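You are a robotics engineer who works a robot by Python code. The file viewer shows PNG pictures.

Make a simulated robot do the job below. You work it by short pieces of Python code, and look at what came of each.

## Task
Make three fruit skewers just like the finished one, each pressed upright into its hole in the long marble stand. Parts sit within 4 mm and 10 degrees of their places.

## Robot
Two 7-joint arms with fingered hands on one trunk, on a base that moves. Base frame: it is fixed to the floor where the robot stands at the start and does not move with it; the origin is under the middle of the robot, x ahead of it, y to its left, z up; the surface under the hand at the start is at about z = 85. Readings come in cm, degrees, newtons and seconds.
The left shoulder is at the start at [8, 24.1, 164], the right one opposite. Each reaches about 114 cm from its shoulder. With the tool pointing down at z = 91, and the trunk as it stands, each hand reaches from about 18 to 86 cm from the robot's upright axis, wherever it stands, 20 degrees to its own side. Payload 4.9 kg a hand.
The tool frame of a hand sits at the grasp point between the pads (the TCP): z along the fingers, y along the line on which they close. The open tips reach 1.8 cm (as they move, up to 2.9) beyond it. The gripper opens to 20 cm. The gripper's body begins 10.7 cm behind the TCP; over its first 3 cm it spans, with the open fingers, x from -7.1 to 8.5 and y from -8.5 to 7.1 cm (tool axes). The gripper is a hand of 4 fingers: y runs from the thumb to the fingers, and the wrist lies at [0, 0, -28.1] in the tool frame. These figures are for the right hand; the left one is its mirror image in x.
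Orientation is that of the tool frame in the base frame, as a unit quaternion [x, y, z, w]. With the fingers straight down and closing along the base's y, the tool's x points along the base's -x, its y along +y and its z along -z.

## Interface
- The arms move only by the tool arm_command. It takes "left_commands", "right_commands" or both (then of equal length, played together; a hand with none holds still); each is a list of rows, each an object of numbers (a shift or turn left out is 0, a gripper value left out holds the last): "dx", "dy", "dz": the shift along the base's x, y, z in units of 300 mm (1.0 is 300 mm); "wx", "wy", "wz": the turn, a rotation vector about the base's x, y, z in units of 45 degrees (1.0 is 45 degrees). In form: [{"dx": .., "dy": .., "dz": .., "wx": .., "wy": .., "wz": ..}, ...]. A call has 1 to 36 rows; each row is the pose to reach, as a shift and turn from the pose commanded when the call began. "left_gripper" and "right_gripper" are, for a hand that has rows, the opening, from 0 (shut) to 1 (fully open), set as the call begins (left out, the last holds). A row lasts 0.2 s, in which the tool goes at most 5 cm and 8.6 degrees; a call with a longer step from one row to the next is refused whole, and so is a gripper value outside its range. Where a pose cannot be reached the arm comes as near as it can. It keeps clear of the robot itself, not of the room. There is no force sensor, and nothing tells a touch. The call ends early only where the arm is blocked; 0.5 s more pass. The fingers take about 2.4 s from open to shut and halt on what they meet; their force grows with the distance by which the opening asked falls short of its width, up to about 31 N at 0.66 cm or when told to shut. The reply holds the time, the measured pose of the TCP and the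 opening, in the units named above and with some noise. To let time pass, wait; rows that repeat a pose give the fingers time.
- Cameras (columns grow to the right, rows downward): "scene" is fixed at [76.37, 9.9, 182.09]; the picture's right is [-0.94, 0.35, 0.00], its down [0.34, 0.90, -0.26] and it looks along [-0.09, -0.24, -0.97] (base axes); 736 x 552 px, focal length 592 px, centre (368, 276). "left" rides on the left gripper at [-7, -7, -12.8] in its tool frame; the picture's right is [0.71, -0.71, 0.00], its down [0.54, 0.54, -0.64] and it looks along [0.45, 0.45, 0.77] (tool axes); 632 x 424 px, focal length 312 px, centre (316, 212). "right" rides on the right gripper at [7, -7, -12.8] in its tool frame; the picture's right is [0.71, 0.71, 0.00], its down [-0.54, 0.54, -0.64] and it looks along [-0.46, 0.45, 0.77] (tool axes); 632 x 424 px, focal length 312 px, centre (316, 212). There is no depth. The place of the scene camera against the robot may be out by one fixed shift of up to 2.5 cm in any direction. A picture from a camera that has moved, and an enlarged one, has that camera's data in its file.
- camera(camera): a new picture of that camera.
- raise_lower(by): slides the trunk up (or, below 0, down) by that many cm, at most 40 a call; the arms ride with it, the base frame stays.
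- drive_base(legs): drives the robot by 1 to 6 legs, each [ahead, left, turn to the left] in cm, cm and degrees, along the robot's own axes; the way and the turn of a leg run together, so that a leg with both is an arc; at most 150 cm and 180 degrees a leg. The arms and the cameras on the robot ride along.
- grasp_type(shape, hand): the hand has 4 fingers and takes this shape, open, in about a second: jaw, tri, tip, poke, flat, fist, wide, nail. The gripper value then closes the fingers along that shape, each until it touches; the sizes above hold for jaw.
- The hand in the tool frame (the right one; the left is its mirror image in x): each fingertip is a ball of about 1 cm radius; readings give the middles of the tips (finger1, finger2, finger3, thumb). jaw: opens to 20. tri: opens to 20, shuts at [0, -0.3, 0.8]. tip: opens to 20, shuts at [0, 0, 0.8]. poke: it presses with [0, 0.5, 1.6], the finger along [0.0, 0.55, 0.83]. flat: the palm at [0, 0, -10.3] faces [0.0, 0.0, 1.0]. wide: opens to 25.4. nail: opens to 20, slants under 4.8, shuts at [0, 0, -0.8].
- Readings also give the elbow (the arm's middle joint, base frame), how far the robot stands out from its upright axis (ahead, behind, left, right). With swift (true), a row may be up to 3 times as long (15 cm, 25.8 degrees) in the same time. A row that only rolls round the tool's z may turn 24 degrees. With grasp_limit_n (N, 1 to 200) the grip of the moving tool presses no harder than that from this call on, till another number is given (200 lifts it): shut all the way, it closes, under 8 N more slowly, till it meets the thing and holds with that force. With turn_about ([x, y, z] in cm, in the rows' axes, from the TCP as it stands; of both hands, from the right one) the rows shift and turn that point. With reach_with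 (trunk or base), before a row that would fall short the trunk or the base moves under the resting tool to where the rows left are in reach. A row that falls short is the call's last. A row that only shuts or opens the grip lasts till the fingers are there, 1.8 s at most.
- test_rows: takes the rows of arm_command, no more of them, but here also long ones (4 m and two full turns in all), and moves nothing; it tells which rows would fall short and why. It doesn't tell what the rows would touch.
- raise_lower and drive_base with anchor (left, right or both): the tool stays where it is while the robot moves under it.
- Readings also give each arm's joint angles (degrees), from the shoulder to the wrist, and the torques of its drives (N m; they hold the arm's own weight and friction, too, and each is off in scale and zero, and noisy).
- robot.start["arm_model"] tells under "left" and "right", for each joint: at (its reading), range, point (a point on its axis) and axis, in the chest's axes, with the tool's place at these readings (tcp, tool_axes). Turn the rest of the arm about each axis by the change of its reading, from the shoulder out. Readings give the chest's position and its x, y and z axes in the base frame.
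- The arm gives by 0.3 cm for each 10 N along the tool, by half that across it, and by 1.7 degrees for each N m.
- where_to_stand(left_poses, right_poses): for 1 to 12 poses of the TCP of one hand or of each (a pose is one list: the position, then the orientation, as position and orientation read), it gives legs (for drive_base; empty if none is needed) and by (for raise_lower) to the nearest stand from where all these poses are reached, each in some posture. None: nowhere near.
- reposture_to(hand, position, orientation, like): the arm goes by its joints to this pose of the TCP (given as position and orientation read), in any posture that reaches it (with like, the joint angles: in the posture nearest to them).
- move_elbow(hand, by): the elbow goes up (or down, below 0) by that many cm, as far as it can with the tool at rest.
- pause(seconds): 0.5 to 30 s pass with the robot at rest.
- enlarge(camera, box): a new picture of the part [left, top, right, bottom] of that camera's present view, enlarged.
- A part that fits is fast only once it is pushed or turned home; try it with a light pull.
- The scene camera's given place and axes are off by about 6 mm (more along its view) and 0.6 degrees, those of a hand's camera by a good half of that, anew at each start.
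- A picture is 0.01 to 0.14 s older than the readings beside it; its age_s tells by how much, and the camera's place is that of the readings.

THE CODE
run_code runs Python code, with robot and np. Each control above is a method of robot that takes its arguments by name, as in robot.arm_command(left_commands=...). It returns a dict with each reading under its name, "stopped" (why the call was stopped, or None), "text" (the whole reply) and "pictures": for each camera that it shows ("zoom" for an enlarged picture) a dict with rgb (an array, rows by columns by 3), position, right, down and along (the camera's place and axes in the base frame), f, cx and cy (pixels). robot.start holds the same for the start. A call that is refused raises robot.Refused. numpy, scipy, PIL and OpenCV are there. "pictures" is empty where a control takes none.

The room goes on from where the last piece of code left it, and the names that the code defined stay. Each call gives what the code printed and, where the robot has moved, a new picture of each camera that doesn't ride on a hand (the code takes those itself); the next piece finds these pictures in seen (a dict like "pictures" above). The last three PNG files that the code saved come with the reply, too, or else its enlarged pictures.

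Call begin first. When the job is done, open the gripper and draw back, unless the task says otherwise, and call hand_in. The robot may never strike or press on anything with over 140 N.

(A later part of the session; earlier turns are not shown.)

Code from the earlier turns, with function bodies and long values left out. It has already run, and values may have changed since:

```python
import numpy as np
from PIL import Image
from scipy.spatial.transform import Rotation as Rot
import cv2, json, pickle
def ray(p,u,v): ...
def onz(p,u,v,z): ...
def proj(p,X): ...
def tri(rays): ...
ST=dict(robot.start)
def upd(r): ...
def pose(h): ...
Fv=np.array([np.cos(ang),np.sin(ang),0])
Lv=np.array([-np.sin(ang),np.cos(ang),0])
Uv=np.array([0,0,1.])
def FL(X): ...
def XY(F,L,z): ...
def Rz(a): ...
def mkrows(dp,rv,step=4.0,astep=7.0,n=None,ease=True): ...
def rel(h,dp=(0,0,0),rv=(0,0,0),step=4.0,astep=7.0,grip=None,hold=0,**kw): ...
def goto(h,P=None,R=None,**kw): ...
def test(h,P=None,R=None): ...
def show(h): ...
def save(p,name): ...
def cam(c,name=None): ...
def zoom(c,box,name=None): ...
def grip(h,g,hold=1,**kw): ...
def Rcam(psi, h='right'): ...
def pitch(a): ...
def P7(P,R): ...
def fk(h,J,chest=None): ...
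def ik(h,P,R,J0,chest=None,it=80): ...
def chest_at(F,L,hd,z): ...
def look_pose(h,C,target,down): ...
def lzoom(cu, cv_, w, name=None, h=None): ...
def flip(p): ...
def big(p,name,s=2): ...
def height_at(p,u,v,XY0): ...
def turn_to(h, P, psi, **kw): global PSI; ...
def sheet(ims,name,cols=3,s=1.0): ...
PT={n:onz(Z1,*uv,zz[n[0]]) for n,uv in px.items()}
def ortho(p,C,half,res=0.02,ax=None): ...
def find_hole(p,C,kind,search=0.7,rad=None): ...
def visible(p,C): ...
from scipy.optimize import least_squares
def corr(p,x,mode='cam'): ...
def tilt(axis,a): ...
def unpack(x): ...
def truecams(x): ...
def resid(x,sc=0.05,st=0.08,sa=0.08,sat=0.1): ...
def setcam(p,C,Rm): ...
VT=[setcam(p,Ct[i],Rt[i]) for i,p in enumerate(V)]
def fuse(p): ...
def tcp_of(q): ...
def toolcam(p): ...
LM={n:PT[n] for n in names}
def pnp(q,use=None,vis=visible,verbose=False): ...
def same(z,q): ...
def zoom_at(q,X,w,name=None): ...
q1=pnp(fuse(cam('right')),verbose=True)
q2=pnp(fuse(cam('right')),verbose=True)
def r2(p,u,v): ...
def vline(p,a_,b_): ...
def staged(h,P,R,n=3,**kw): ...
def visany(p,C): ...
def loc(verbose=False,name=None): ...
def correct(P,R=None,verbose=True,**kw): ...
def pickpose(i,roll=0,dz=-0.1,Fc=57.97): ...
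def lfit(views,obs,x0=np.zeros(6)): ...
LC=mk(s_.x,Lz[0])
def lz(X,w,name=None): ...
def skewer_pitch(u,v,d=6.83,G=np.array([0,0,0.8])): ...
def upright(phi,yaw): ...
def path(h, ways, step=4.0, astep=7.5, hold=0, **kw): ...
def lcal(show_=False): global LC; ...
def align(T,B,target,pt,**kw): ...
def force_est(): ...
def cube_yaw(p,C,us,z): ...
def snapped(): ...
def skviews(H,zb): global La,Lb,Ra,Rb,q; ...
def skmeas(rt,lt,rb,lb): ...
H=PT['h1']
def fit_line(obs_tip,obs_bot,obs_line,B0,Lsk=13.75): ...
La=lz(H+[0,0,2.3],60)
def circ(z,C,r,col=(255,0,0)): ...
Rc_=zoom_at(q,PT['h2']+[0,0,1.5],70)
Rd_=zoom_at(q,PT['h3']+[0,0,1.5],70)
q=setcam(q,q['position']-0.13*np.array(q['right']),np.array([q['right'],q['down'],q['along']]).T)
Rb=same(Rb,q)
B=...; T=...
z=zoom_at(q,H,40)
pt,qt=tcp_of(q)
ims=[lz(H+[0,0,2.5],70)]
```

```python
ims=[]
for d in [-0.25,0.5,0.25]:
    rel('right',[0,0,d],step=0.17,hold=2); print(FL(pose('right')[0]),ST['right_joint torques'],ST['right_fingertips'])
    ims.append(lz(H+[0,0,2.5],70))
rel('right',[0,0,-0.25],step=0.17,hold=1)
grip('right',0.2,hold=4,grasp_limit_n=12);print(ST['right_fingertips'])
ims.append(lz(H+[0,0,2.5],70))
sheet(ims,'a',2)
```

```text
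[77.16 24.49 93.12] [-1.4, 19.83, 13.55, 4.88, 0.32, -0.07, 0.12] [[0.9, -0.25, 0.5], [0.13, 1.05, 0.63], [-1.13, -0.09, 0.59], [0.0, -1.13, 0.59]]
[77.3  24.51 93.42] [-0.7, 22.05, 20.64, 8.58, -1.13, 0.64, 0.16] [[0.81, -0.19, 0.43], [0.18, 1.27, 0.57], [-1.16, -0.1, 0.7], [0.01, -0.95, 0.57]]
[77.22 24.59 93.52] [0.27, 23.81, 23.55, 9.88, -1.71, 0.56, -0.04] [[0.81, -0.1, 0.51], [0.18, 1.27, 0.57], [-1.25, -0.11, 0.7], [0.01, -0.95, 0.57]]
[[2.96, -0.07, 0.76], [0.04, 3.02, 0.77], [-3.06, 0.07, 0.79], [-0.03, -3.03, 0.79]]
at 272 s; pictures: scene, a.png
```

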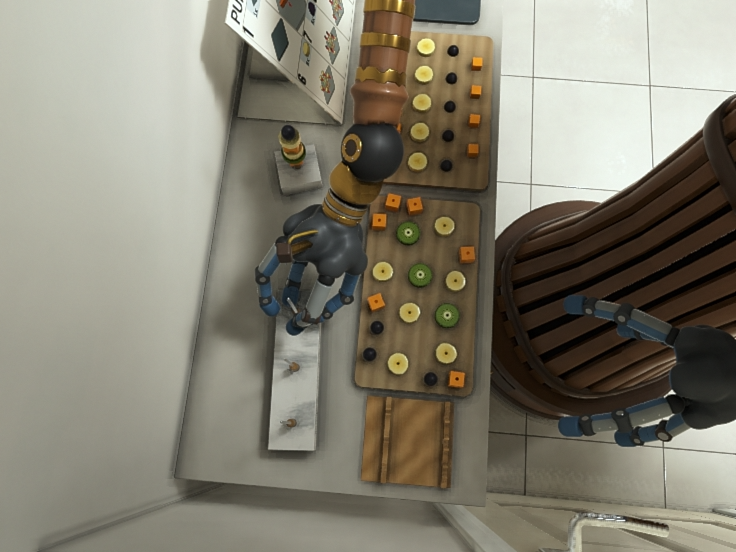

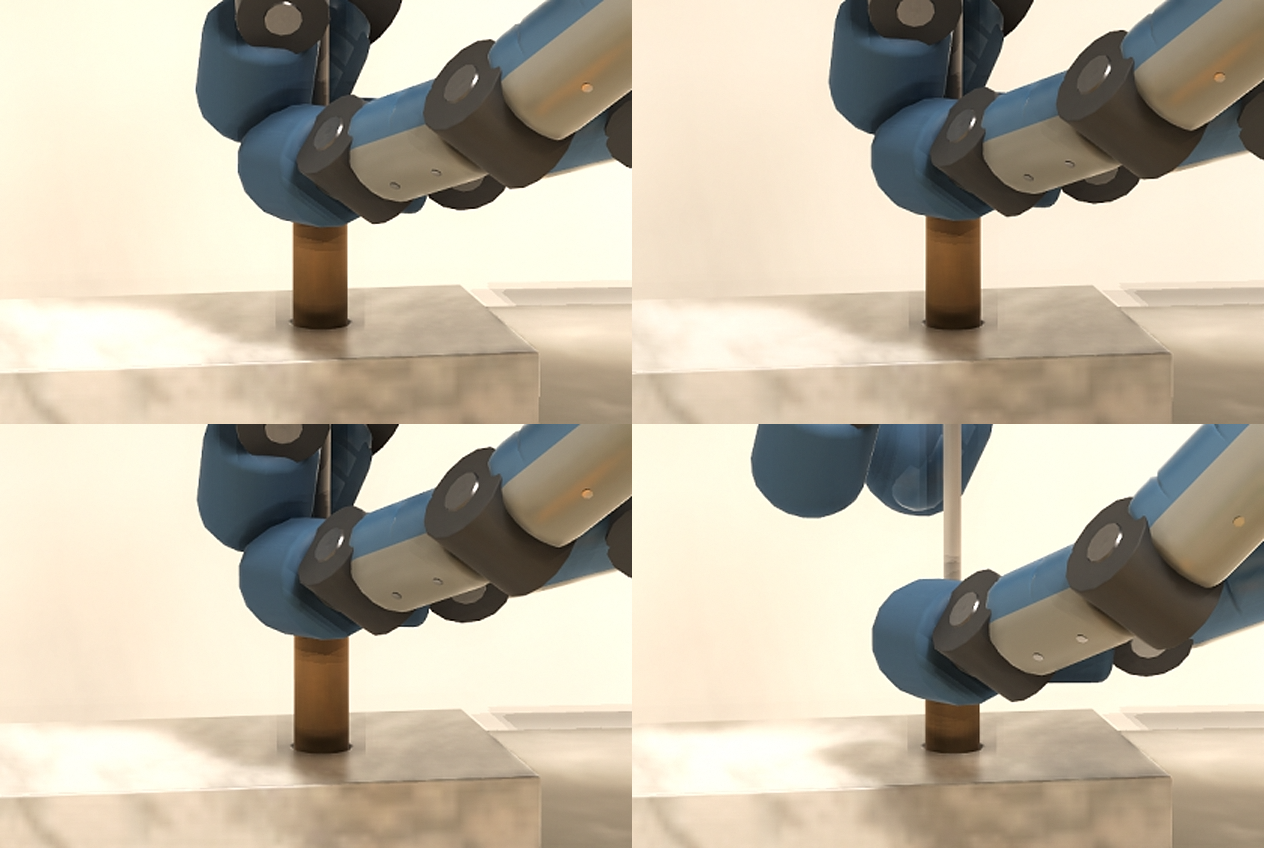

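```python
rel('right',np.array([0,0,13.]),step=1.5);del LM['h1']
goto('right',XY(68,22,108),Rz(-20)*pitch(15)*Rcam(0))
goto('right',XY(66,24,108),Rcam(-90));PSI=-90
lcal()
Lt=lz(PT['h2']+[0,0,6.5],150,'a')
show('right')
# cube yaws from the calibrated views
def cube_fit(n,views):
    C=PT[n];best=[]
    for p in views:
        if not visible(p,C): continue
        im,X=ortho(p,C,1.8,0.02);g=cv2.GaussianBlur(im.astype(np.float32),(0,0),1.5)
        gx=cv2.Sobel(g,-1,1,0);gy=cv2.Sobel(g,-1,0,1);m=np.sqrt((gx**2+gy**2).sum(2));c=im.shape[0]//2
        sc=[]
        for a in np.arange(-45,45,0.5):
            t=np.linspace(-0.9,0.9,20);pts=np.concatenate([np.c_[t,0*t+s] for s in(-1.1,1.1)]+[np.c_[0*t+s,t] for s in(-1.1,1.1)])
            ca,sa=np.cos(np.radians(a)),np.sin(np.radians(a));f=pts[:,0]*ca-pts[:,1]*sa;l=pts[:,0]*sa+pts[:,1]*ca
            sc.append(cv2.remap(m,(c-l/0.02).astype(np.float32)[None],(c-f/0.02).astype(np.float32)[None],cv2.INTER_LINEAR).mean())
        best.append(np.arange(-45,45,0.5)[np.argmax(sc)])
    return best
CY={}
for n in ['cA','cB','cC','cD','cE','cF']:
    b=cube_fit(n,VT);CY[n]=float(np.median(b));print(n,b)
def grape_ray(p,C):
    u,v=proj(p,C);r=int(1.9*p['f']/((C-p['position'])@p['along']))
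    u0,v0=max(0,int(u)-r),max(0,int(v)-r);sub=p['rgb'][v0:int(v)+r,u0:int(u)+r].astype(float)
    m=((sub[...,0]<sub[...,2]+12)&(sub.mean(2)<140)).astype(np.uint8)
    nl,lab=cv2.connectedComponents(m);k=lab[int(v)-v0,int(u)-u0]
    if k==0: return None
    cs,_=cv2.findContours((lab==k).astype(np.uint8),cv2.RETR_EXTERNAL,cv2.CHAIN_APPROX_NONE);c=max(cs,key=len)
    if len(c)<10: return None
    (x,y),(a,b),an=cv2.fitEllipse(c);d=(C-p['position'])@p['along']
    dia=(min(a,b)+1)*d/p['f']
    if not 2.0<dia<2.8 or max(a,b)/min(a,b)>1.4: return None
    return ray(p,u0+x+0.5,v0+y+0.5),dia
for n in ['g1','g2','g3']:
    PT[n]=PT[n]+[-0.1,-0.1,-0.4] if n+'d' not in PT else PT[n];PT[n+'d']=1
    rs=[grape_ray(p,PT[n]) for p in VT+[q1,q2] if visible(p,PT[n])];rs=[r for r in rs if r]
    X,e=tri([r[0] for r in rs]);rs=[r for r,ee in zip(rs,e) if ee<2*np.median(e)+0.02];X,e=tri([r[0] for r in rs])
    print(n,FL(X),np.round(e,2),np.median([r[1] for r in rs]));PT[n]=X
```

```text
left fit 16 [-0.01  0.08 -0.02  0.04  0.01 -0.03] 0.09481413841231756
right pos [ 69.87  -7.07 108.09] FL [ 65.98  24.04 108.09] x [-0.94 -0.33  0.  ] y [-0.33  0.94 -0.  ] z [-0. -0. -1.] w 3.98 elbowFL [ 61.55 -16.65 129.66] J [32.0, 52.4, -85.3, 104.1, 53.7, -102.4, -45.8]
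cA [np.float64(-9.5), np.float64(-10.0), np.float64(-9.0)]
cB [np.float64(15.5), np.float64(15.0), np.float64(15.5)]
cC [np.float64(0.0), np.float64(0.0), np.float64(1.5), np.float64(0.0), np.float64(0.0), np.float64(0.0)]
cD [np.float64(7.0), np.float64(7.5), np.float64(7.0), np.float64(7.5), np.float64(7.5), np.float64(7.0)]
cE [np.float64(26.0), np.float64(26.0), np.float64(26.0), np.float64(25.5), np.float64(26.0), np.float64(26.0), np.float64(25.5), np.float64(26.0), np.float64(26.0), np.float64(26.0), np.float64(26.0), np.float64(26.0), np.float64(26.0), np.float64(26.0), np.float64(26.5), np.float64(26.0), np.float64(26.0)]
cF [np.float64(-3.5), np.float64(-3.0), np.float64(-3.5), np.float64(-3.0), np.float64(-3.5), np.float64(-4.0), np.float64(-3.5), np.float64(-3.5)]
g1 [64.32 25.47 87.28] [0.02 0.02] 2.107178571397185
g2 [65.15 29.9  87.33] [0.02 0.01 0.01 0.02 0.03 0.01 0.01] 2.0478239745152718
g3 [54.93 33.11 87.23] [0.07 0.24 0.18] 2.0463608120631482
at 280 s; pictures: scene, a.png
```

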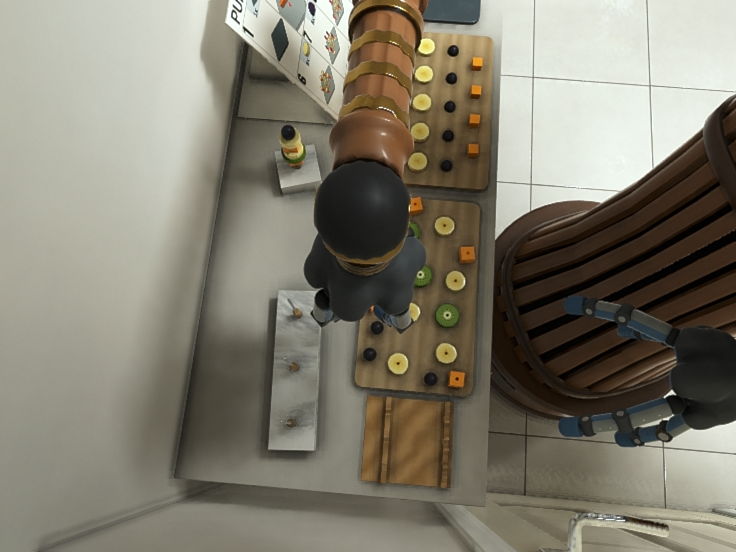

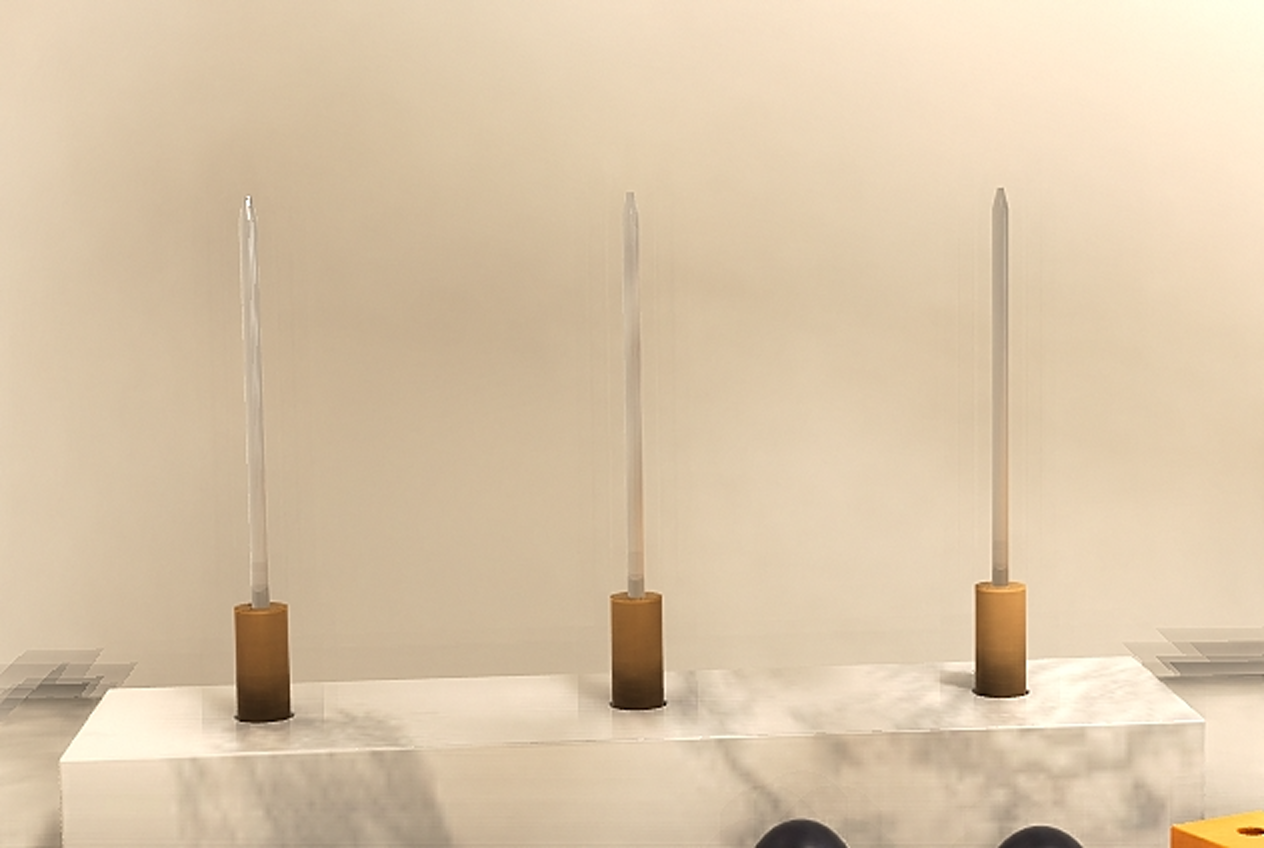

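```python
for n,uv in [('h3',(248,195)),('h2',(629,192)),('h1',(1001,188))]:
    print(n,FL(height_at(Lt,uv[0]/2,uv[1]/2,PT[n])-PT[n]))
for n in ['g1d','g2d','g3d']: PT.pop(n,None)
PT['g3']=XY(54.95,33.15,87.3)
ZB=86.19
RAD=dict(c=1.1,k=2.0,b=1.68,g=1.12);HT=dict(c=2.2,k=1.1,b=1.3,g=2.5)
for n in ['k2','b4']:
    p=VT[12];im,X=ortho(p,PT[n],2.6,0.01);g=im.astype(float)
    m=(g[...,1]>g[...,0]*1.05) if n[0]=='k' else (g[...,1]>185)
    print(n,np.sqrt(m.sum()*1e-4/np.pi))
FING=[(0,0,1.0),(0.6,0.5,1.0),(1.2,1.0,1.0),(1.77,1.9,1.05),(2.5,3.5,1.0)]
def obj_dist(n,Q):
    c=FL(PT[n]);d=Q[:,:2]-c[:2];h=Q[:,2]
    if n[0]=='g': return np.hypot(np.linalg.norm(d,axis=1),np.clip(np.abs(h-1.2)-0.15,0,None))-1.12
    if n[0]=='c':
        a=np.radians(CY[n]);e=np.abs(np.c_[d@[np.cos(a),np.sin(a)],d@[-np.sin(a),np.cos(a)]])-1.1
        r=np.linalg.norm(np.clip(e,0,None),axis=1)
    else: r=np.clip(np.linalg.norm(d,axis=1)-RAD[n[0]],0,None)
    return np.hypot(r,np.clip(h-HT[n[0]],0,None))
HB=dict(c=1.55,k=1.05,b=1.08,g=1.3)
def ropen(n,a,gap=0.28):
    if n[0]=='c':
        th=np.radians((a-CY[n]+45)%90-45);return (2.1+gap)/np.cos(th)
    return RAD[n[0]]+1+gap
def clear(n,a,others):
    c=FL(PT[n]);r=ropen(n,a)
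    Q=np.array([[c[0]+(r+dr)*np.cos(np.radians(a+90*k)),c[1]+(r+dr)*np.sin(np.radians(a+90*k)),HB[n[0]]+dh] for k in range(4) for dr,dh,_ in FING]);rr=np.array([f[2] for f in FING]*4)
    return min([(obj_dist(o,Q)-rr).min() for o in others if o!=n]+[1.5])
def best(n,others,maxoff=20):
    As=CY[n]+np.arange(-maxoff,maxoff+1,2) if n[0]=='c' else np.arange(-45,45,2.5)
    v=[min(clear(n,a,others),0.5)-(0.004*abs(a-CY[n]) if n[0]=='c' else 0)+0.01*clear(n,a,others) for a in As];i=int(np.argmax(v));return As[i],clear(n,As[i],others)
ALL=[n for n in PT if n[0] in 'ckbg']
for n in ALL: print(n,np.round(best(n,ALL),2),CY.get(n))
```

```text
h3 [ 0.   -0.03 11.86]
h2 [-0.    0.   11.82]
h1 [-0.   -0.02 11.8 ]
k2 1.844218298866434
b4 1.5590121224459965
cA [-9.5 -1. ] -9.5
cB [35.5  -0.05] 15.5
cC [18.    0.47] 0.0
cD [15.25  0.53] 7.25
cE [46.    0.56] 26.0
cF [-23.5   -0.05] -3.5
k1 [-45.    -0.12] None
k2 [-42.5    0.98] None
k3 [42.5   0.89] None
b1 [-10.     0.44] None
b2 [42.5   1.27] None
b3 [30.    0.75] None
b4 [-37.5    0.47] None
b5 [-2.5  -0.15] None
b6 [22.5   0.69] None
g1 [-40.    0.3] None
g2 [32.5   0.79] None
g3 [-45.    -0.18] None
at 280 s; pictures: none, as the robot has not moved
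```

```python
RAD.update(k=1.92,b=1.62)
order=['cD','cC','cE','k2','k3','k1','b3','b4','b5','cB','cA','cF','b1','b2','b6','g1','g2','g3']
rem=list(ALL)
for n in order:
    print(n,np.round(best(n,rem,24),2),CY.get(n));rem.remove(n)
REM=list(ALL)
TIPZ=100.21
def psi_for(a,near=-90):
    # camera angle for fingers along a+90k
    return min([a+45+90*k for k in range(-4,3)],key=lambda x:abs(x-near))
def hover_pick(n,a=None,near=-90,gap=0.28):
    global PSI,CUR
    if a is None: a=best(n,REM,24)[0]
    psi=psi_for(a,near);C=PT[n].copy();C[2]=ZB+HB[n[0]]+0.8
    w=2*(ropen(n,a,gap)-1)
    CUR=dict(n=n,a=a,psi=psi,P=C,R=Rcam(psi),w=w)
    p,_=pose('right')
    if FL(p)[0]>70 and p[2]<104.5: rel('right',[0,0,105-p[2]])
    ways=[(np.r_[C[:2],103],CUR['R']),(C+[0,0,4.5],None)]
    path('right',ways,right_gripper=w/20,hold=1);PSI=psi
    print(n,'a',a,'psi',psi,'w',round(w,2),'clear',round(clear(n,a,REM),2),ST['right_width'],ST['right_fingertips'],FL(ST['right_elbow']))
hover_pick('cD',a=11)
q=loc(True,'a');print(FL(tcp_of(q)[0]-CUR['P']))
```

```text
cD [13.25  0.5 ] 7.25
cC [16.    0.49] 0.0
cE [46.    0.56] 26.0
k2 [-45.     1.07] None
k3 [40.    1.28] None
k1 [-42.5    0.03] None
b3 [-45.    1.5] None
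b4 [-22.5   1.5] None
b5 [-2.5  -0.14] None
cB [39.5  0.1] 15.5
cA [-9.5  1.5] -9.5
cF [-27.5    0.13] -3.5
b1 [-45.    1.5] None
b2 [-45.    1.5] None
b6 [22.5   0.72] None
g1 [35.    1.07] None
g2 [-45.    1.5] None
g3 [-45.    1.5] None
cD a 11 psi -124 w 2.77 clear 0.42 2.74 [[2.41, 0.09, 0.78], [-0.07, 2.41, 0.81], [-2.38, 0.05, 0.8], [0.01, -2.41, 0.82]] [ 54.17 -29.   125.21]
pnp ['cA', 'cB', 'k3', 'b1', 'b2', 'b4', 'b6'] [-0.04  0.03  0.01 -0.02 -0.02  0.02] 17.402207769653444
[-0.1   0.01  4.47]
at 283 s; pictures: scene, a.png
```

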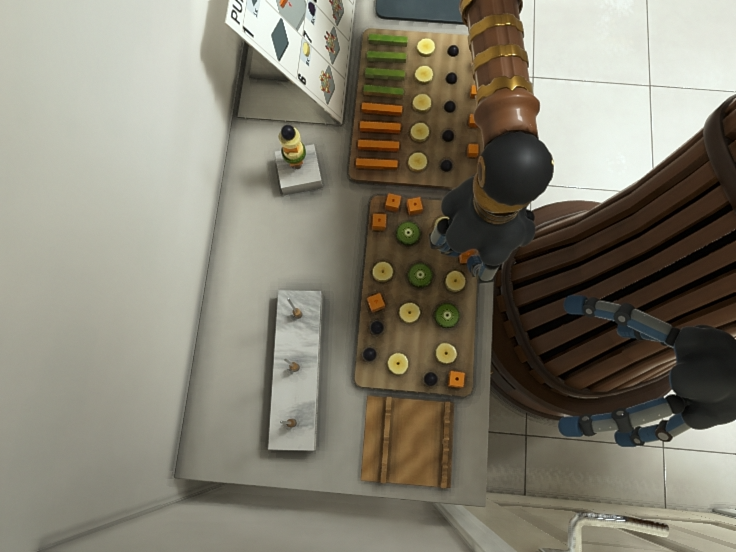

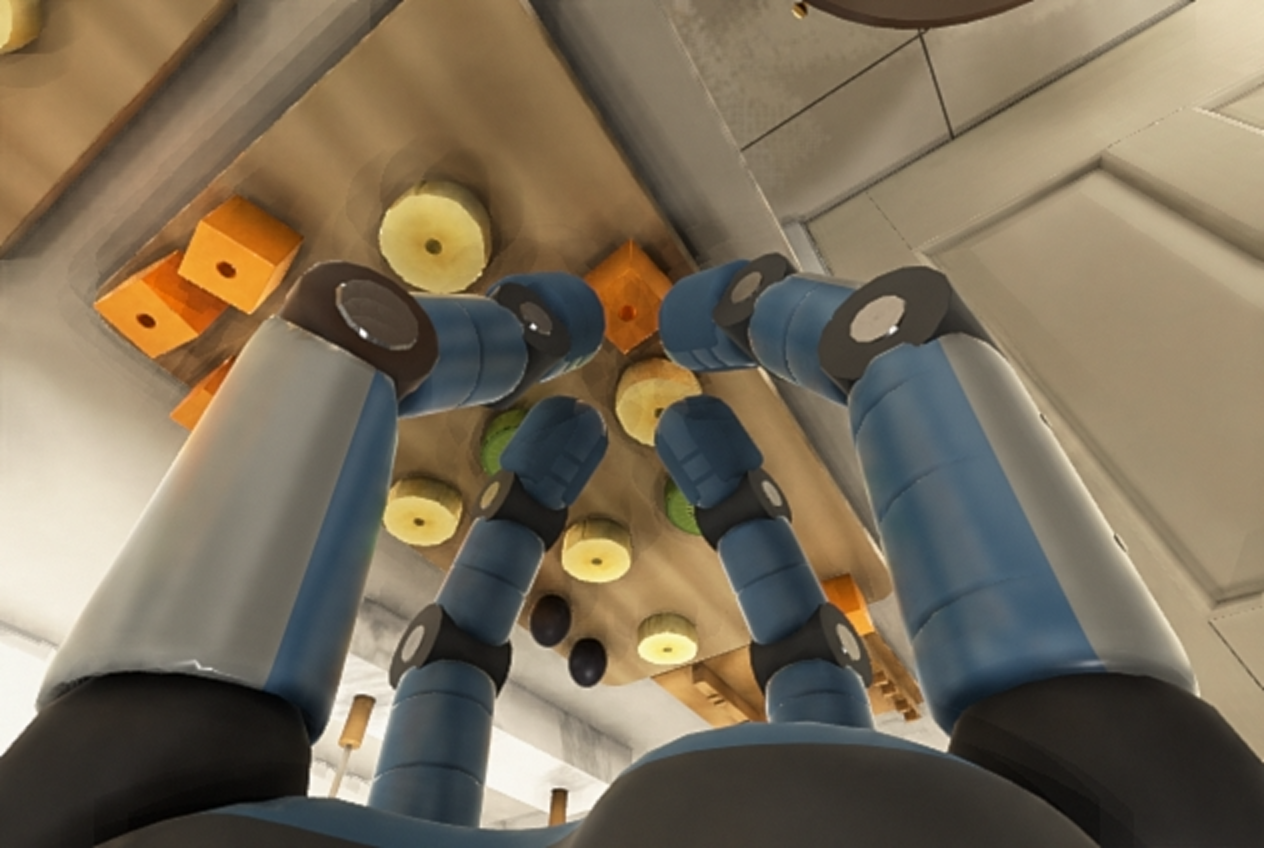

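```python
def pnp(q,use=None,vis=visany,verbose=False):
    X=[];U=[];nm=[]
    for n,C in LM.items():
        if not vis(q,C): continue
        Pp,s_,rms,rad,im=find_hole(q,C,n[0],search=0.3,rad=0.25)
        if s_>0.1 and rms<0.03 and 0.2<rad<0.3: X.append(C);U.append(proj(q,Pp));nm.append(n)
    Rc=np.array([q['right'],q['down'],q['along']]).T
    mk=lambda x:setcam(q,q['position']+x[:3],Rc@cv2.Rodrigues(np.radians(x[3:]))[0])
    while X:
        Xa=np.array(X);Ua=np.array(U)
        s=least_squares(lambda x:np.r_[((proj(mk(x),Xa)-Ua)/0.15).ravel(),x[:3]/0.05,x[3:]/0.04],np.zeros(6),loss='soft_l1',f_scale=2)
        e=np.linalg.norm(s.fun[:-6].reshape(-1,2),axis=1)
        if e.max()<3.5:
            if verbose: print('pnp',nm,s.x[:3],e.max().round(1))
            return mk(s.x)
        i=int(e.argmax());X.pop(i);U.pop(i);nm.pop(i)
    return q
def descend_grip(N=6):
    n=CUR['n']
    correct(CUR['P']+[0,0,2.0 if n[0] in 'cg' else 1.4],CUR['R'],step=1.2,verbose=False)
    correct(CUR['P'],CUR['R'],step=0.6,verbose=False)
    q=loc(True);CUR['pre']=q;print('at',FL(tcp_of(q)[0]-CUR['P']),ST['right_fingertips'])
    ims=[zoom_at(q,CUR['P'],200)]
    LM.pop(n,None)
    grip('right',0.0,hold=7,grasp_limit_n=N);print('shut',ST['right_width'],ST['right_fingertips'])
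    q=loc(True);CUR['grip']=q;ims.append(zoom_at(q,CUR['P'],200))
    return ims
ims=descend_grip()
ims.append(lz(CUR['P'],130))
rel('right',[0,0,2],step=0.6,hold=1);print(ST['right_width'],ST['right_fingertips'])
q=loc(True);ims.append(zoom_at(q,CUR['P']+[0,0,2],200))
sheet(ims,'a',2)
```

```text
pnp ['cA', 'cB', 'cD', 'k3', 'b2', 'b3', 'b4', 'b6'] [-0.04 -0.01 -0.1 ] 1.6
at [-0.08  0.08  0.01] [[2.41, 0.09, 0.78], [-0.07, 2.41, 0.81], [-2.38, 0.05, 0.8], [0.01, -2.41, 0.82]]
shut 1.71 [[1.79, 0.03, 0.77], [0.01, 1.88, 0.72], [-1.89, -0.02, 0.73], [0.0, -1.74, 0.78]]
pnp ['cA', 'cB', 'cC', 'cF', 'k3', 'b2', 'b3', 'b4', 'b6'] [-0.03 -0.01 -0.09] 3.0
1.71 [[1.79, 0.03, 0.77], [0.01, 1.88, 0.72], [-1.89, -0.02, 0.73], [0.0, -1.74, 0.78]]
pnp ['cA', 'cB', 'cC', 'b1', 'b2', 'b4', 'b6'] [-0.02 -0.05  0.02] 2.1
at 288 s; pictures: scene, a.png
```

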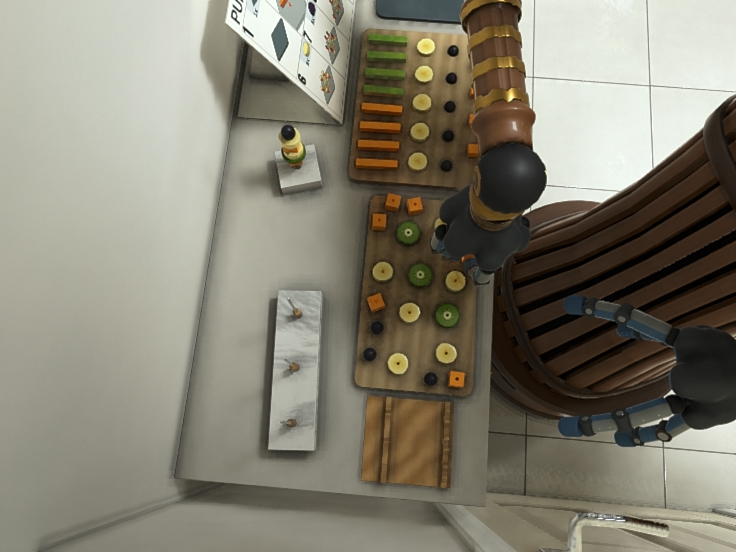

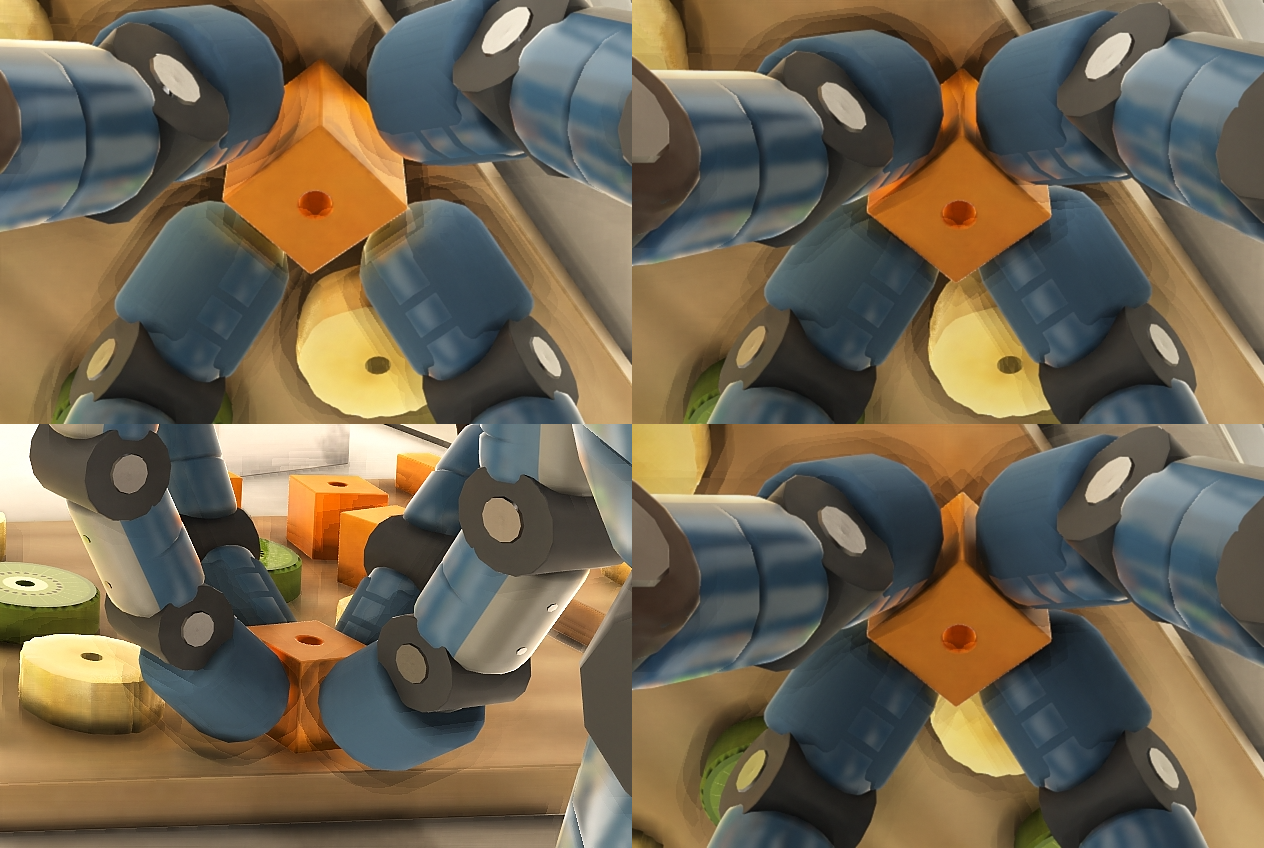

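```python
def handzoom(w=120,c=(316,190)):
    h=w*424/632
    return toolcam(zoom('right',[c[0]-w/2,c[1]-h/2,c[0]+w/2,c[1]+h/2]))
TX,TY=np.array([1.,0,0]),np.array([0,1.,0])
def hole_in_hand(z,zt,c0=(0,0),search=0.7):
    # top hole centre on the tool plane z=zt; reuse find_hole through a frame in which tool x,y lie along Fv,Lv
    A=np.array([Fv,-Lv,-Uv]).T
    zz=setcam(z,A@z['position'],A@np.array([z['right'],z['down'],z['along']]).T)
    P,s_,rms,rad,im=find_hole(zz,A@np.array([c0[0],c0[1],zt]),CUR['n'][0],search=search,rad=0.25)
    return A.T@P,s_,rms,rad
def edge_search(z,P,D,rng):
    # P points, D edge directions (3D); returns found pixels, normals, strengths
    g=cv2.GaussianBlur(z['rgb'].astype(np.float32),(0,0),1.0)
    uv=proj(z,P);t=proj(z,P+D*0.01)-uv;t/=np.linalg.norm(t,axis=1)[:,None];nn=np.c_[-t[:,1],t[:,0]]
    s=np.arange(-rng,rng+0.1,0.5);prof=0
    for k in(-2,0,2):
        xy=(uv[:,None]+nn[:,None]*s[None,:,None]+t[:,None]*k-0.5).astype(np.float32)
        prof=prof+cv2.remap(g,xy[...,0],xy[...,1],cv2.INTER_LINEAR,borderMode=cv2.BORDER_REPLICATE)/3
    d=np.linalg.norm(np.gradient(prof,axis=1),axis=2);i=d.argmax(1)
    return uv+nn*s[i][:,None],nn,d.max(1)
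def cube_in_hand(z,zt,yaw0=0):
    c,s_,rms,rad=hole_in_hand(z,zt);huv=proj(z,c)
    t=np.linspace(-0.95,0.95,14);o=0*t
    P=np.concatenate([np.c_[t,o+s,o] for s in(-1.1,1.1)]+[np.c_[o+s,t,o] for s in(-1.1,1.1)]+[np.c_[o+1.1,o-1.1,1.1+t]]+[np.c_[np.linspace(0.8,1.05,5),np.zeros(5)-1.1,np.zeros(5)+2.2],np.c_[np.zeros(5)+1.1,-np.linspace(0.8,1.05,5),np.zeros(5)+2.2]])
    D=np.array([[1,0,0]]*28+[[0,1,0]]*28+[[0,0,1]]*14+[[1,0,0]]*5+[[0,1,0]]*5,float)
    x=np.r_[c,0,0,yaw0]
    tf=lambda x,P:Rot.from_rotvec(np.radians(x[3:])).apply(P)+x[:3]
    for rng in(16,8,4,3):
        f,nn,st=edge_search(z,tf(x,P),tf(x,D)-x[:3],rng);w=np.clip(st/4,0,1)
        s=least_squares(lambda x:np.r_[((proj(z,tf(x,P))-f)*nn).sum(1)*w,(proj(z,x[:3])-huv)*4,x[3:5]/4,(x[2]-zt)/0.2],x,loss='cauchy',f_scale=1.0);x=s.x
    im=z['rgb'].copy()
    for u in proj(z,tf(x,P)): cv2.circle(im,tuple(np.round((u-0.5)*16).astype(int)),16,(255,255,255),-1,cv2.LINE_AA,4)
    cv2.circle(im,tuple(np.round((huv-0.5)*16).astype(int)),32,(0,255,0),-1,cv2.LINE_AA,4)
    R=Rot.from_rotvec(np.radians(x[3:]))
    CUR.update(top=x[:3],Rin=R,bot=tf(x,np.array([0,0,2.2])),huv=huv)
    print('top',x[:3],'rot',x[3:],'bot',CUR['bot'],'hole r',round(rad,3),'med res',np.median(np.abs(s.fun[:80])).round(2))
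    return im
zt=tcp_of(CUR['grip'])[0][2]-PT[CUR['n']][2];print(zt)
hz=handzoom();im=cube_in_hand(hz,zt);big(dict(rgb=im),'a')
```

```text
0.17331863076741172
top [-0.11  0.27  0.27] rot [ 1.09 -0.5   3.16] bot [-0.13  0.23  2.47] hole r 0.264 med res 0.87
at 288 s; pictures: a.png
```

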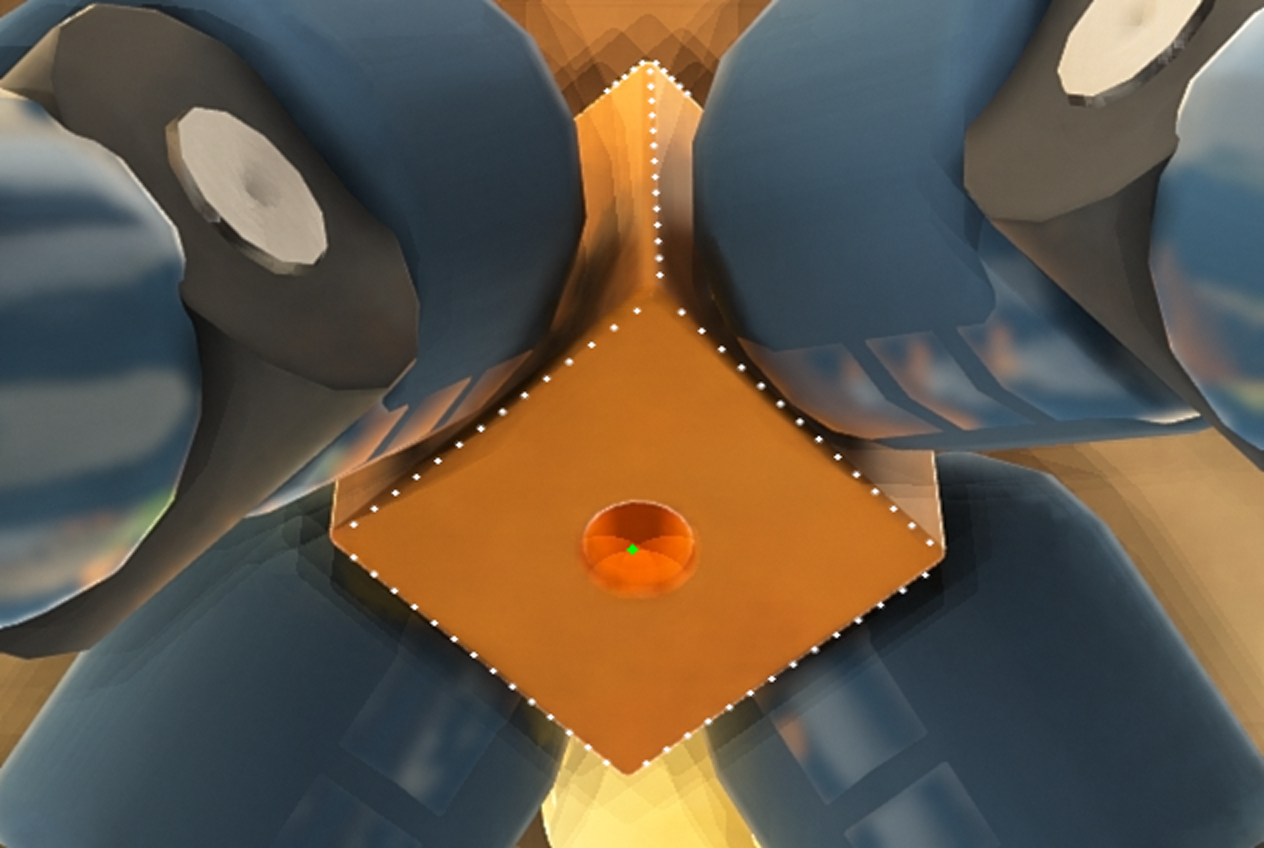

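```python
q=loc(True)
for n in ['cB','cA']:
    z=zoom_at(q,PT[n],100)
    im,X=ortho(z,PT[n],1.6,0.005,ax=(Rz(CY[n]).apply(Fv),Rz(CY[n]).apply(Lv)))
    if n=='cB': a_=im
    g=cv2.GaussianBlur(im.astype(np.float32),(0,0),2);c=im.shape[0]//2
    for prof in [g[c-150:c-80].mean(0),g[:,c-150:c-80].mean(1)]:
        d=np.linalg.norm(np.gradient(prof,axis=0),axis=1)
        i=c-260+d[c-260:c-180].argmax();j=c+180+d[c+180:c+260].argmax();print(n,(i-c)*0.005,(j-c)*0.005,(j-i)*0.005)
Image.fromarray(np.hstack([a_,im])).save('a.png')
print(tcp_of(CUR['pre'])[0][2],tcp_of(CUR['grip'])[0][2],CUR['P'][2])
```

```text
pnp ['cA', 'cB', 'cC', 'b1', 'b2', 'b4', 'b6'] [-0.02 -0.05  0.02] 2.0
cB -1.175 1.09 2.265
cB -1.095 1.04 2.1350000000000002
cA -1.1 1.135 2.235
cA -1.085 1.095 2.18
88.55414900905355 88.5670354878362 88.53999999999999
at 288 s; pictures: a.png
```

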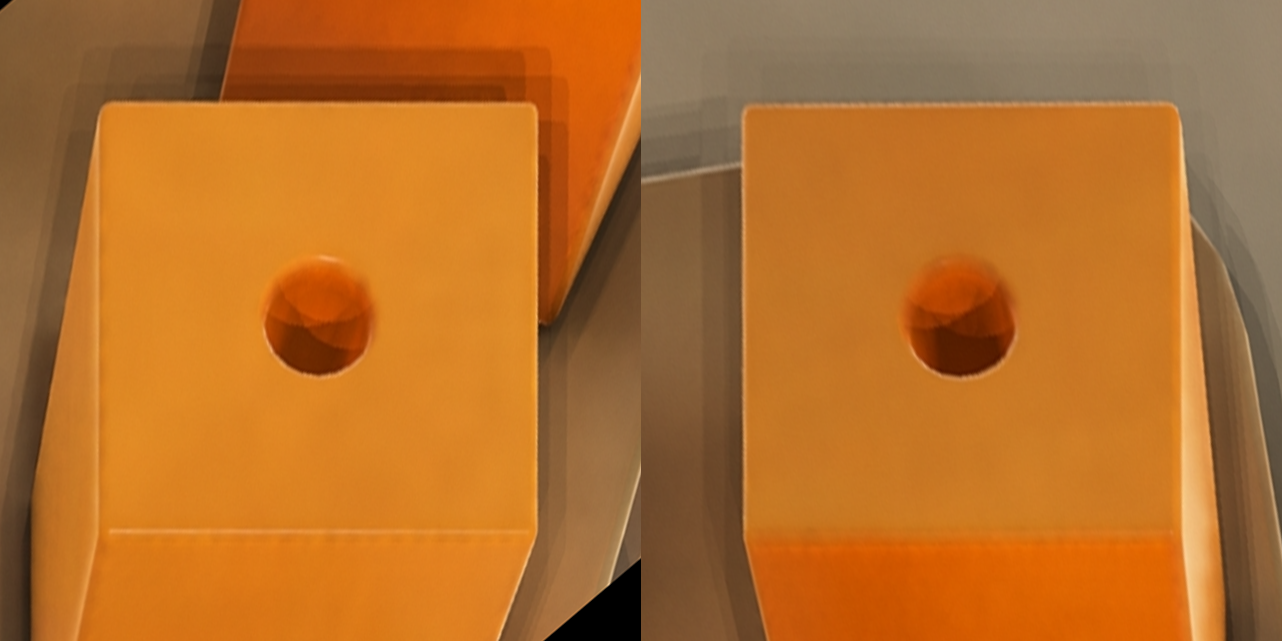

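```python
def lcal(verbose=False):
    global LC
    Lz=[same(z,LC) for z in [lzoom(350,285,140),lzoom(460,280,140)]]
    x=np.zeros(6);Rc=np.array([LC['right'],LC['down'],LC['along']]).T
    for it in range(2):
        LO=[]
        for k,zq in enumerate(Lz):
            zq=setcam(zq,LC['position']+x[:3],Rc@cv2.Rodrigues(np.radians(x[3:]))[0])
            for n,C in LM.items():
                u,v=proj(zq,C)
                if not(25<u<607 and 20<v<404): continue
                Pp_,sc_,rms,rad,im=find_hole(zq,C,n[0],search=0.7 if it==0 else 0.3,rad=0.25)
                if sc_>0.15 and rms<0.04 and 0.18<rad<0.32: LO.append((k,n,proj(zq,Pp_)))
        mk=lambda x,z:setcam(z,LC['position']+x[:3],Rc@cv2.Rodrigues(np.radians(x[3:]))[0])
        s=least_squares(lambda x:np.concatenate([(proj(mk(x,Lz[k]),LM[n])-uv)/0.4 for k,n,uv in LO]+[x[:3]/0.08,x[3:]/0.05]),x,loss='cauchy',f_scale=1.5);x=s.x
    if verbose: print('left fit',len(LO),x)
    LC=mk(x,Lz[0])
def hole_stereo():
    lcal(True);q=loc(True);pt,qt=tcp_of(q)
    W=pt+qt.apply(CUR['top']);z=lz(W,50)
    Pl_,s_,rms,rad,im=find_hole(z,W,CUR['n'][0],search=0.8,rad=0.25)
    X,e=tri([ray(z,*proj(z,Pl_)),ray(same(hz,q),*CUR['huv'])])
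    print('stereo top',qt.inv().apply(X-pt),e[0].__round__(3),round(s_,2),round(rms,3),round(rad,3))
    return qt.inv().apply(X-pt),z
X,z=hole_stereo();save(z,'a')
```

```text
left fit 11 [ 0.01 -0.03 -0.01  0.    0.    0.03]
pnp ['cA', 'cB', 'cC', 'b1', 'b2', 'b4', 'b6'] [-0.02 -0.05  0.02] 2.0
stereo top [-0.05  0.14  0.12] 0.014 1.03 0.01 0.295
at 288 s; pictures: a.png
```

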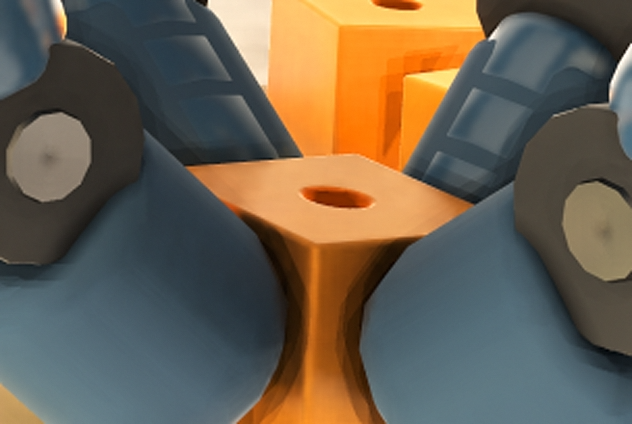

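```python
CUR['top']=X;CUR['bot']=X+CUR['Rin'].apply([0,0,2.2]);REM.remove('cD')
def place_pose(hn,psi,dz):
    # hand pose that holds the piece level with its lower hole mouth dz above the tip
    R=Rcam(psi);ax=R.apply(CUR['Rin'].apply([0,0,1]));rv=np.cross(ax,-Uv)
    R=Rot.from_rotvec(rv)*R
    W=PT[hn].copy();W[2]=TIPZ+dz
    return W-R.apply(CUR['bot']),R
def carry(hn,psi,dz=4.0):
    global PSI
    CUR['hn']=hn;CUR['psi']=psi
    P,R=place_pose(hn,psi,dz);p,_=pose('right')
    mid=P-6*Fv
    path('right',[(np.r_[p[:2],97],None),(np.r_[(p[:2]+mid[:2])/2,P[2]-2] if FL(p)[0]<60 else np.r_[p[:2],P[2]-1],R),(mid,R),(P,R)],step=3,astep=6,hold=2);PSI=psi
def tipview(w=100):
    q=loc(True);hn=CUR['hn'];W=PT[hn].copy();W[2]=TIPZ
    z=zoom_at(q,W,w);circ(z,W,0.075);circ(z,W-[0,0,0.75],0.2)
    return q,z
carry('h3',-128.2)
q,z=tipview();z2=zoom_at(q,PT['h3']+[0,0,1.5],80);circ(z2,PT['h3'],0.66);circ(z2,PT['h3']+[0,0,2.52],0.6)
sheet([q,z['draw'],z2['draw'],lz(PT['h3']+[0,0,14],100)],'a',2);show('right')
```

```text
right pos [ 86.56   4.43 106.46] FL [ 76.    41.66 106.46] x [-0.95  0.32  0.01] y [0.32 0.95 0.02] z [-0.    0.02 -1.  ] w 1.75 elbowFL [ 63.07   1.76 137.42] J [3.9, 62.8, -74.5, 61.1, 59.7, -88.2, -21.0]
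at 293 s; pictures: scene, a.png
```

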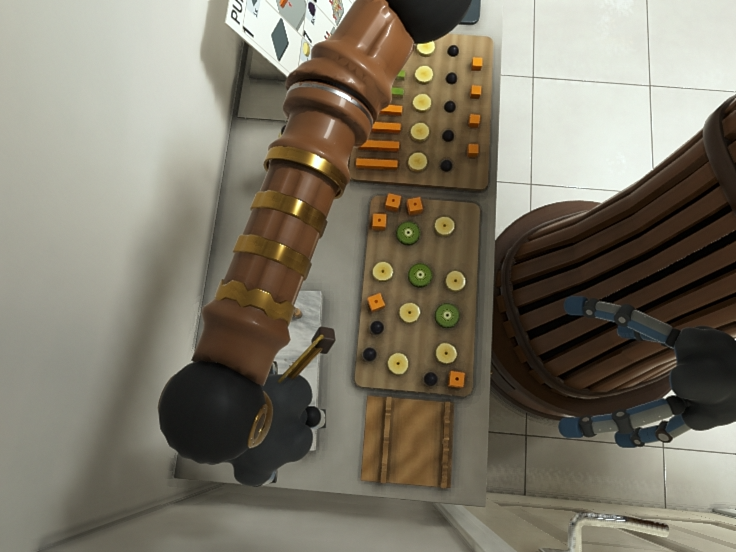

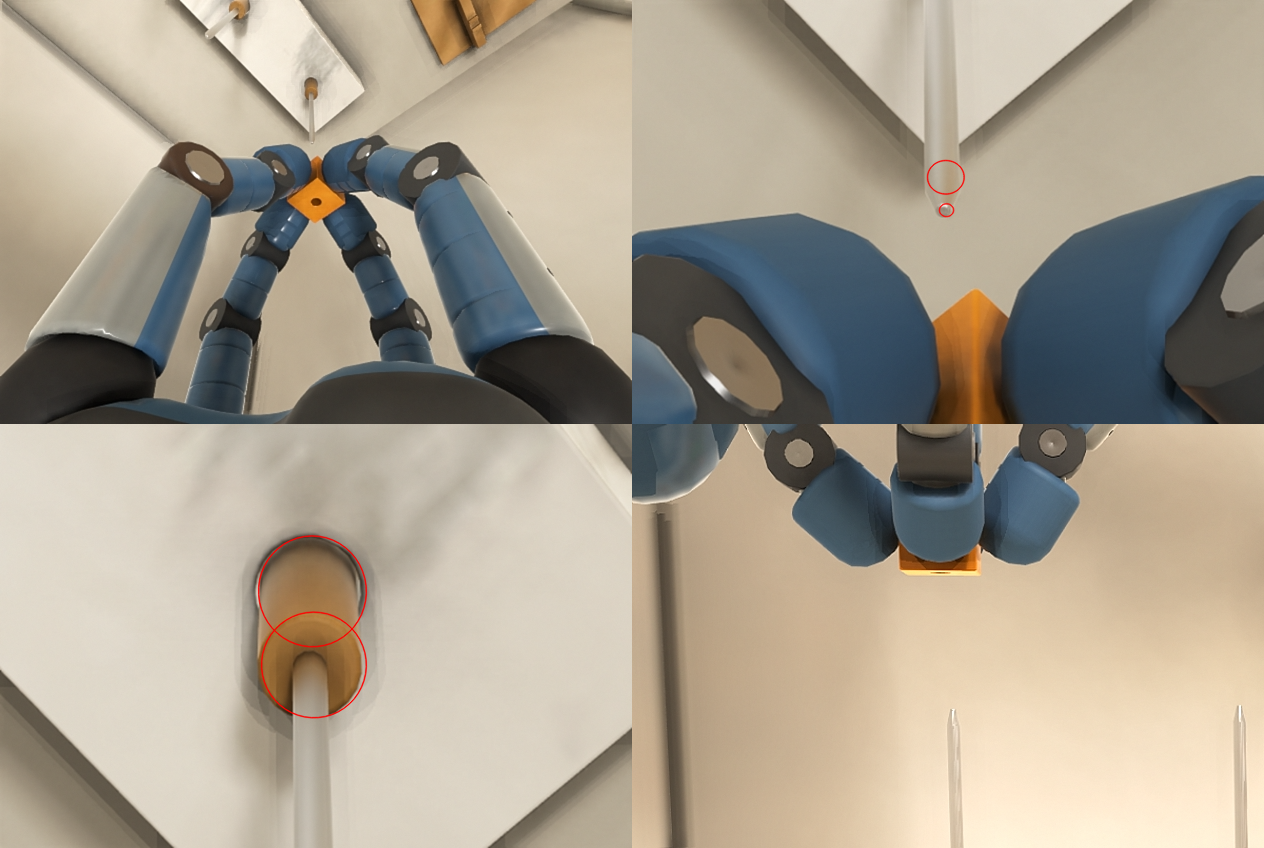

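```python
sL=(PT['h3']-PT['h1']);sL[2]=0;sL/=np.linalg.norm(sL);sF=np.cross(sL,Uv);SCEN=PT['h2'].copy()
def stand_pts(a,b,n=40):
    P=[];D=[];N=[]
    for s in(-1,1):
        for t in np.linspace(-a+0.3,a-0.3,n): P.append(SCEN+s*b*sF+t*sL);D.append(sL);N.append(s*sF)
        for t in np.linspace(-b+0.3,b-0.3,n//2): P.append(SCEN+s*a*sL+t*sF);D.append(sF);N.append(s*sL)
    return np.array(P),np.array(D),np.array(N)
def edge1(z,P,D,rng):
    g=z['rgb'].astype(np.float32)
    uv=proj(z,P);t=proj(z,P+D*0.01)-uv;t/=np.linalg.norm(t,axis=1)[:,None];nn=np.c_[-t[:,1],t[:,0]]
    s=np.arange(-rng,rng+0.01,0.125);prof=0
    for k in(-2,-1,0,1,2):
        xy=(uv[:,None]+nn[:,None]*s[None,:,None]+t[:,None]*k-0.5).astype(np.float32)
        prof=prof+cv2.remap(g,xy[...,0],xy[...,1],cv2.INTER_CUBIC,borderMode=cv2.BORDER_REPLICATE)/5
    from scipy.ndimage import gaussian_filter1d as gf
    d=np.linalg.norm(gf(prof,4,axis=1,order=1),axis=2)*8;i=d.argmax(1)
    ok=(i>3)&(i<len(s)-4);blue=(prof[...,2]>prof[...,0]+8).any(1)
    return uv+nn*s[i][:,None],nn,d.max(1)*ok*(~blue)
def sil(p,P,N):
    uv=proj(p,P);return (((p['position']-P)*N).sum(1)<-0.3)&(uv[:,0]>130)&(uv[:,0]<500)&(uv[:,1]>6)&(uv[:,1]<265)&((P-p['position'])@p['along']>3)
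a_,b_=12.9,3.5
for it in range(3):
    P,D,N=stand_pts(a_,b_);offs={0:[],1:[]}
    for p in VT:
        m=sil(p,P,N)
        if m.sum()<3: continue
        f,nn,st=edge1(p,P[m],D[m],6 if it==0 else 2.5)
        for k,(ff,s__) in enumerate(zip(f,st)):
            if s__>8: offs[int(abs(N[m][k]@sL)>0.5)].append(((onz(p,*ff,88.39)-P[m][k])@N[m][k],np.sign(N[m][k]@(sL+sF))))
    o0,o1=np.array(offs[0]),np.array(offs[1])
    print(a_,b_,[(np.median(o[o[:,1]==s,0]).round(3),np.std(o[o[:,1]==s,0]).round(3),(o[:,1]==s).sum()) for o in(o0,o1) for s in(-1,1) if (o[:,1]==s).any()])
    b_+=np.median(o0[:,0]);a_+=np.median(o1[:,0])
SA,SB=a_,b_
def refine_stand(q,verbose=False):
    P,D,N=stand_pts(SA,SB);m=sil(q,P,N)&(proj(q,P)[:,1]<135)
    if m.sum()<4: return q
    P,D=P[m],D[m];Rc=np.array([q['right'],q['down'],q['along']]).T
    mk=lambda x:setcam(q,q['position']+x[:3],Rc@cv2.Rodrigues(np.radians(x[3:]))[0]);x=np.zeros(6)
    for rng in(3,1.5):
        f,nn,st=edge1(mk(x),P,D,rng);w=(st>8)*1.0
        s=least_squares(lambda x:np.r_[((proj(mk(x),P)-f)*nn).sum(1)*w/0.5,x[:3]/0.05,x[3:]/0.04],x,loss='soft_l1',f_scale=1);x=s.x
    if verbose: print('stand',int(w.sum()),'shift',FL(x[:3]),'sd',FL(np.sqrt(np.diag(np.linalg.inv(s.jac.T@s.jac)))[:3]).round(2))
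    return mk(x)
def loc2(verbose=False): return refine_stand(loc(verbose),verbose)
def offset(q):
    pt,qt=tcp_of(q);W=PT[CUR['hn']].copy();W[2]=TIPZ
    return pt+qt.apply(CUR['bot'])-W
q=loc2(True);print(FL(offset(q)))
def to_tip(dz=0.3,tol=0.045,tries=3):
    for k in range(tries+1):
        q=loc2(k==0);o=offset(q)
        if abs(o[2]-dz)<0.15 and np.hypot(*o[:2])<tol or k==tries: break
        P,R=place_pose(CUR['hn'],CUR['psi'],dz);pt,qt=tcp_of(q)
        if k==0: rel('right',P-pt,(R*qt.inv()).as_rotvec(),step=1.0,hold=2)
        else: rel('right',np.array([0,0,dz])-o,step=1.0,hold=1)
    print('offset',FL(o),'after',k);return q
q=to_tip()
hz2=handzoom();hp=hole_in_hand(hz2,CUR['top'][2],CUR['top'][:2],0.3)[0];print('hole now',hp,CUR['top'])
sheet([q,lz(PT['h3']+[0,0,12],50)],'a',2)
```

```text
12.9 3.5 [(np.float64(-0.002), np.float64(0.009), np.int64(32)), (np.float64(-0.009), np.float64(0.059), np.int64(431)), (np.float64(-0.387), np.float64(0.015), np.int64(120)), (np.float64(-0.401), np.float64(0.032), np.int64(139))]
12.507900155624634 3.492038269069407 [(np.float64(0.009), np.float64(0.01), np.int64(33)), (np.float64(-0.0), np.float64(0.021), np.int64(440)), (np.float64(0.0), np.float64(0.014), np.int64(116)), (np.float64(0.0), np.float64(0.032), np.int64(144))]
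12.508082905498387 3.4918126412499704 [(np.float64(0.009), np.float64(0.01), np.int64(33)), (np.float64(-0.0), np.float64(0.021), np.int64(440)), (np.float64(0.0), np.float64(0.014), np.int64(116)), (np.float64(0.0), np.float64(0.033), np.int64(144))]
stand 45 shift [-0.05  0.03 -0.  ] sd [0.01 0.04 0.05]
[-0.05  0.21  3.94]
stand 45 shift [-0.05  0.03 -0.  ] sd [0.01 0.04 0.05]
offset [ 0.   -0.02  0.24] after 2
hole now [-0.04  0.16  0.12] [-0.05  0.14  0.12]
at 295 s; pictures: scene, a.png
```

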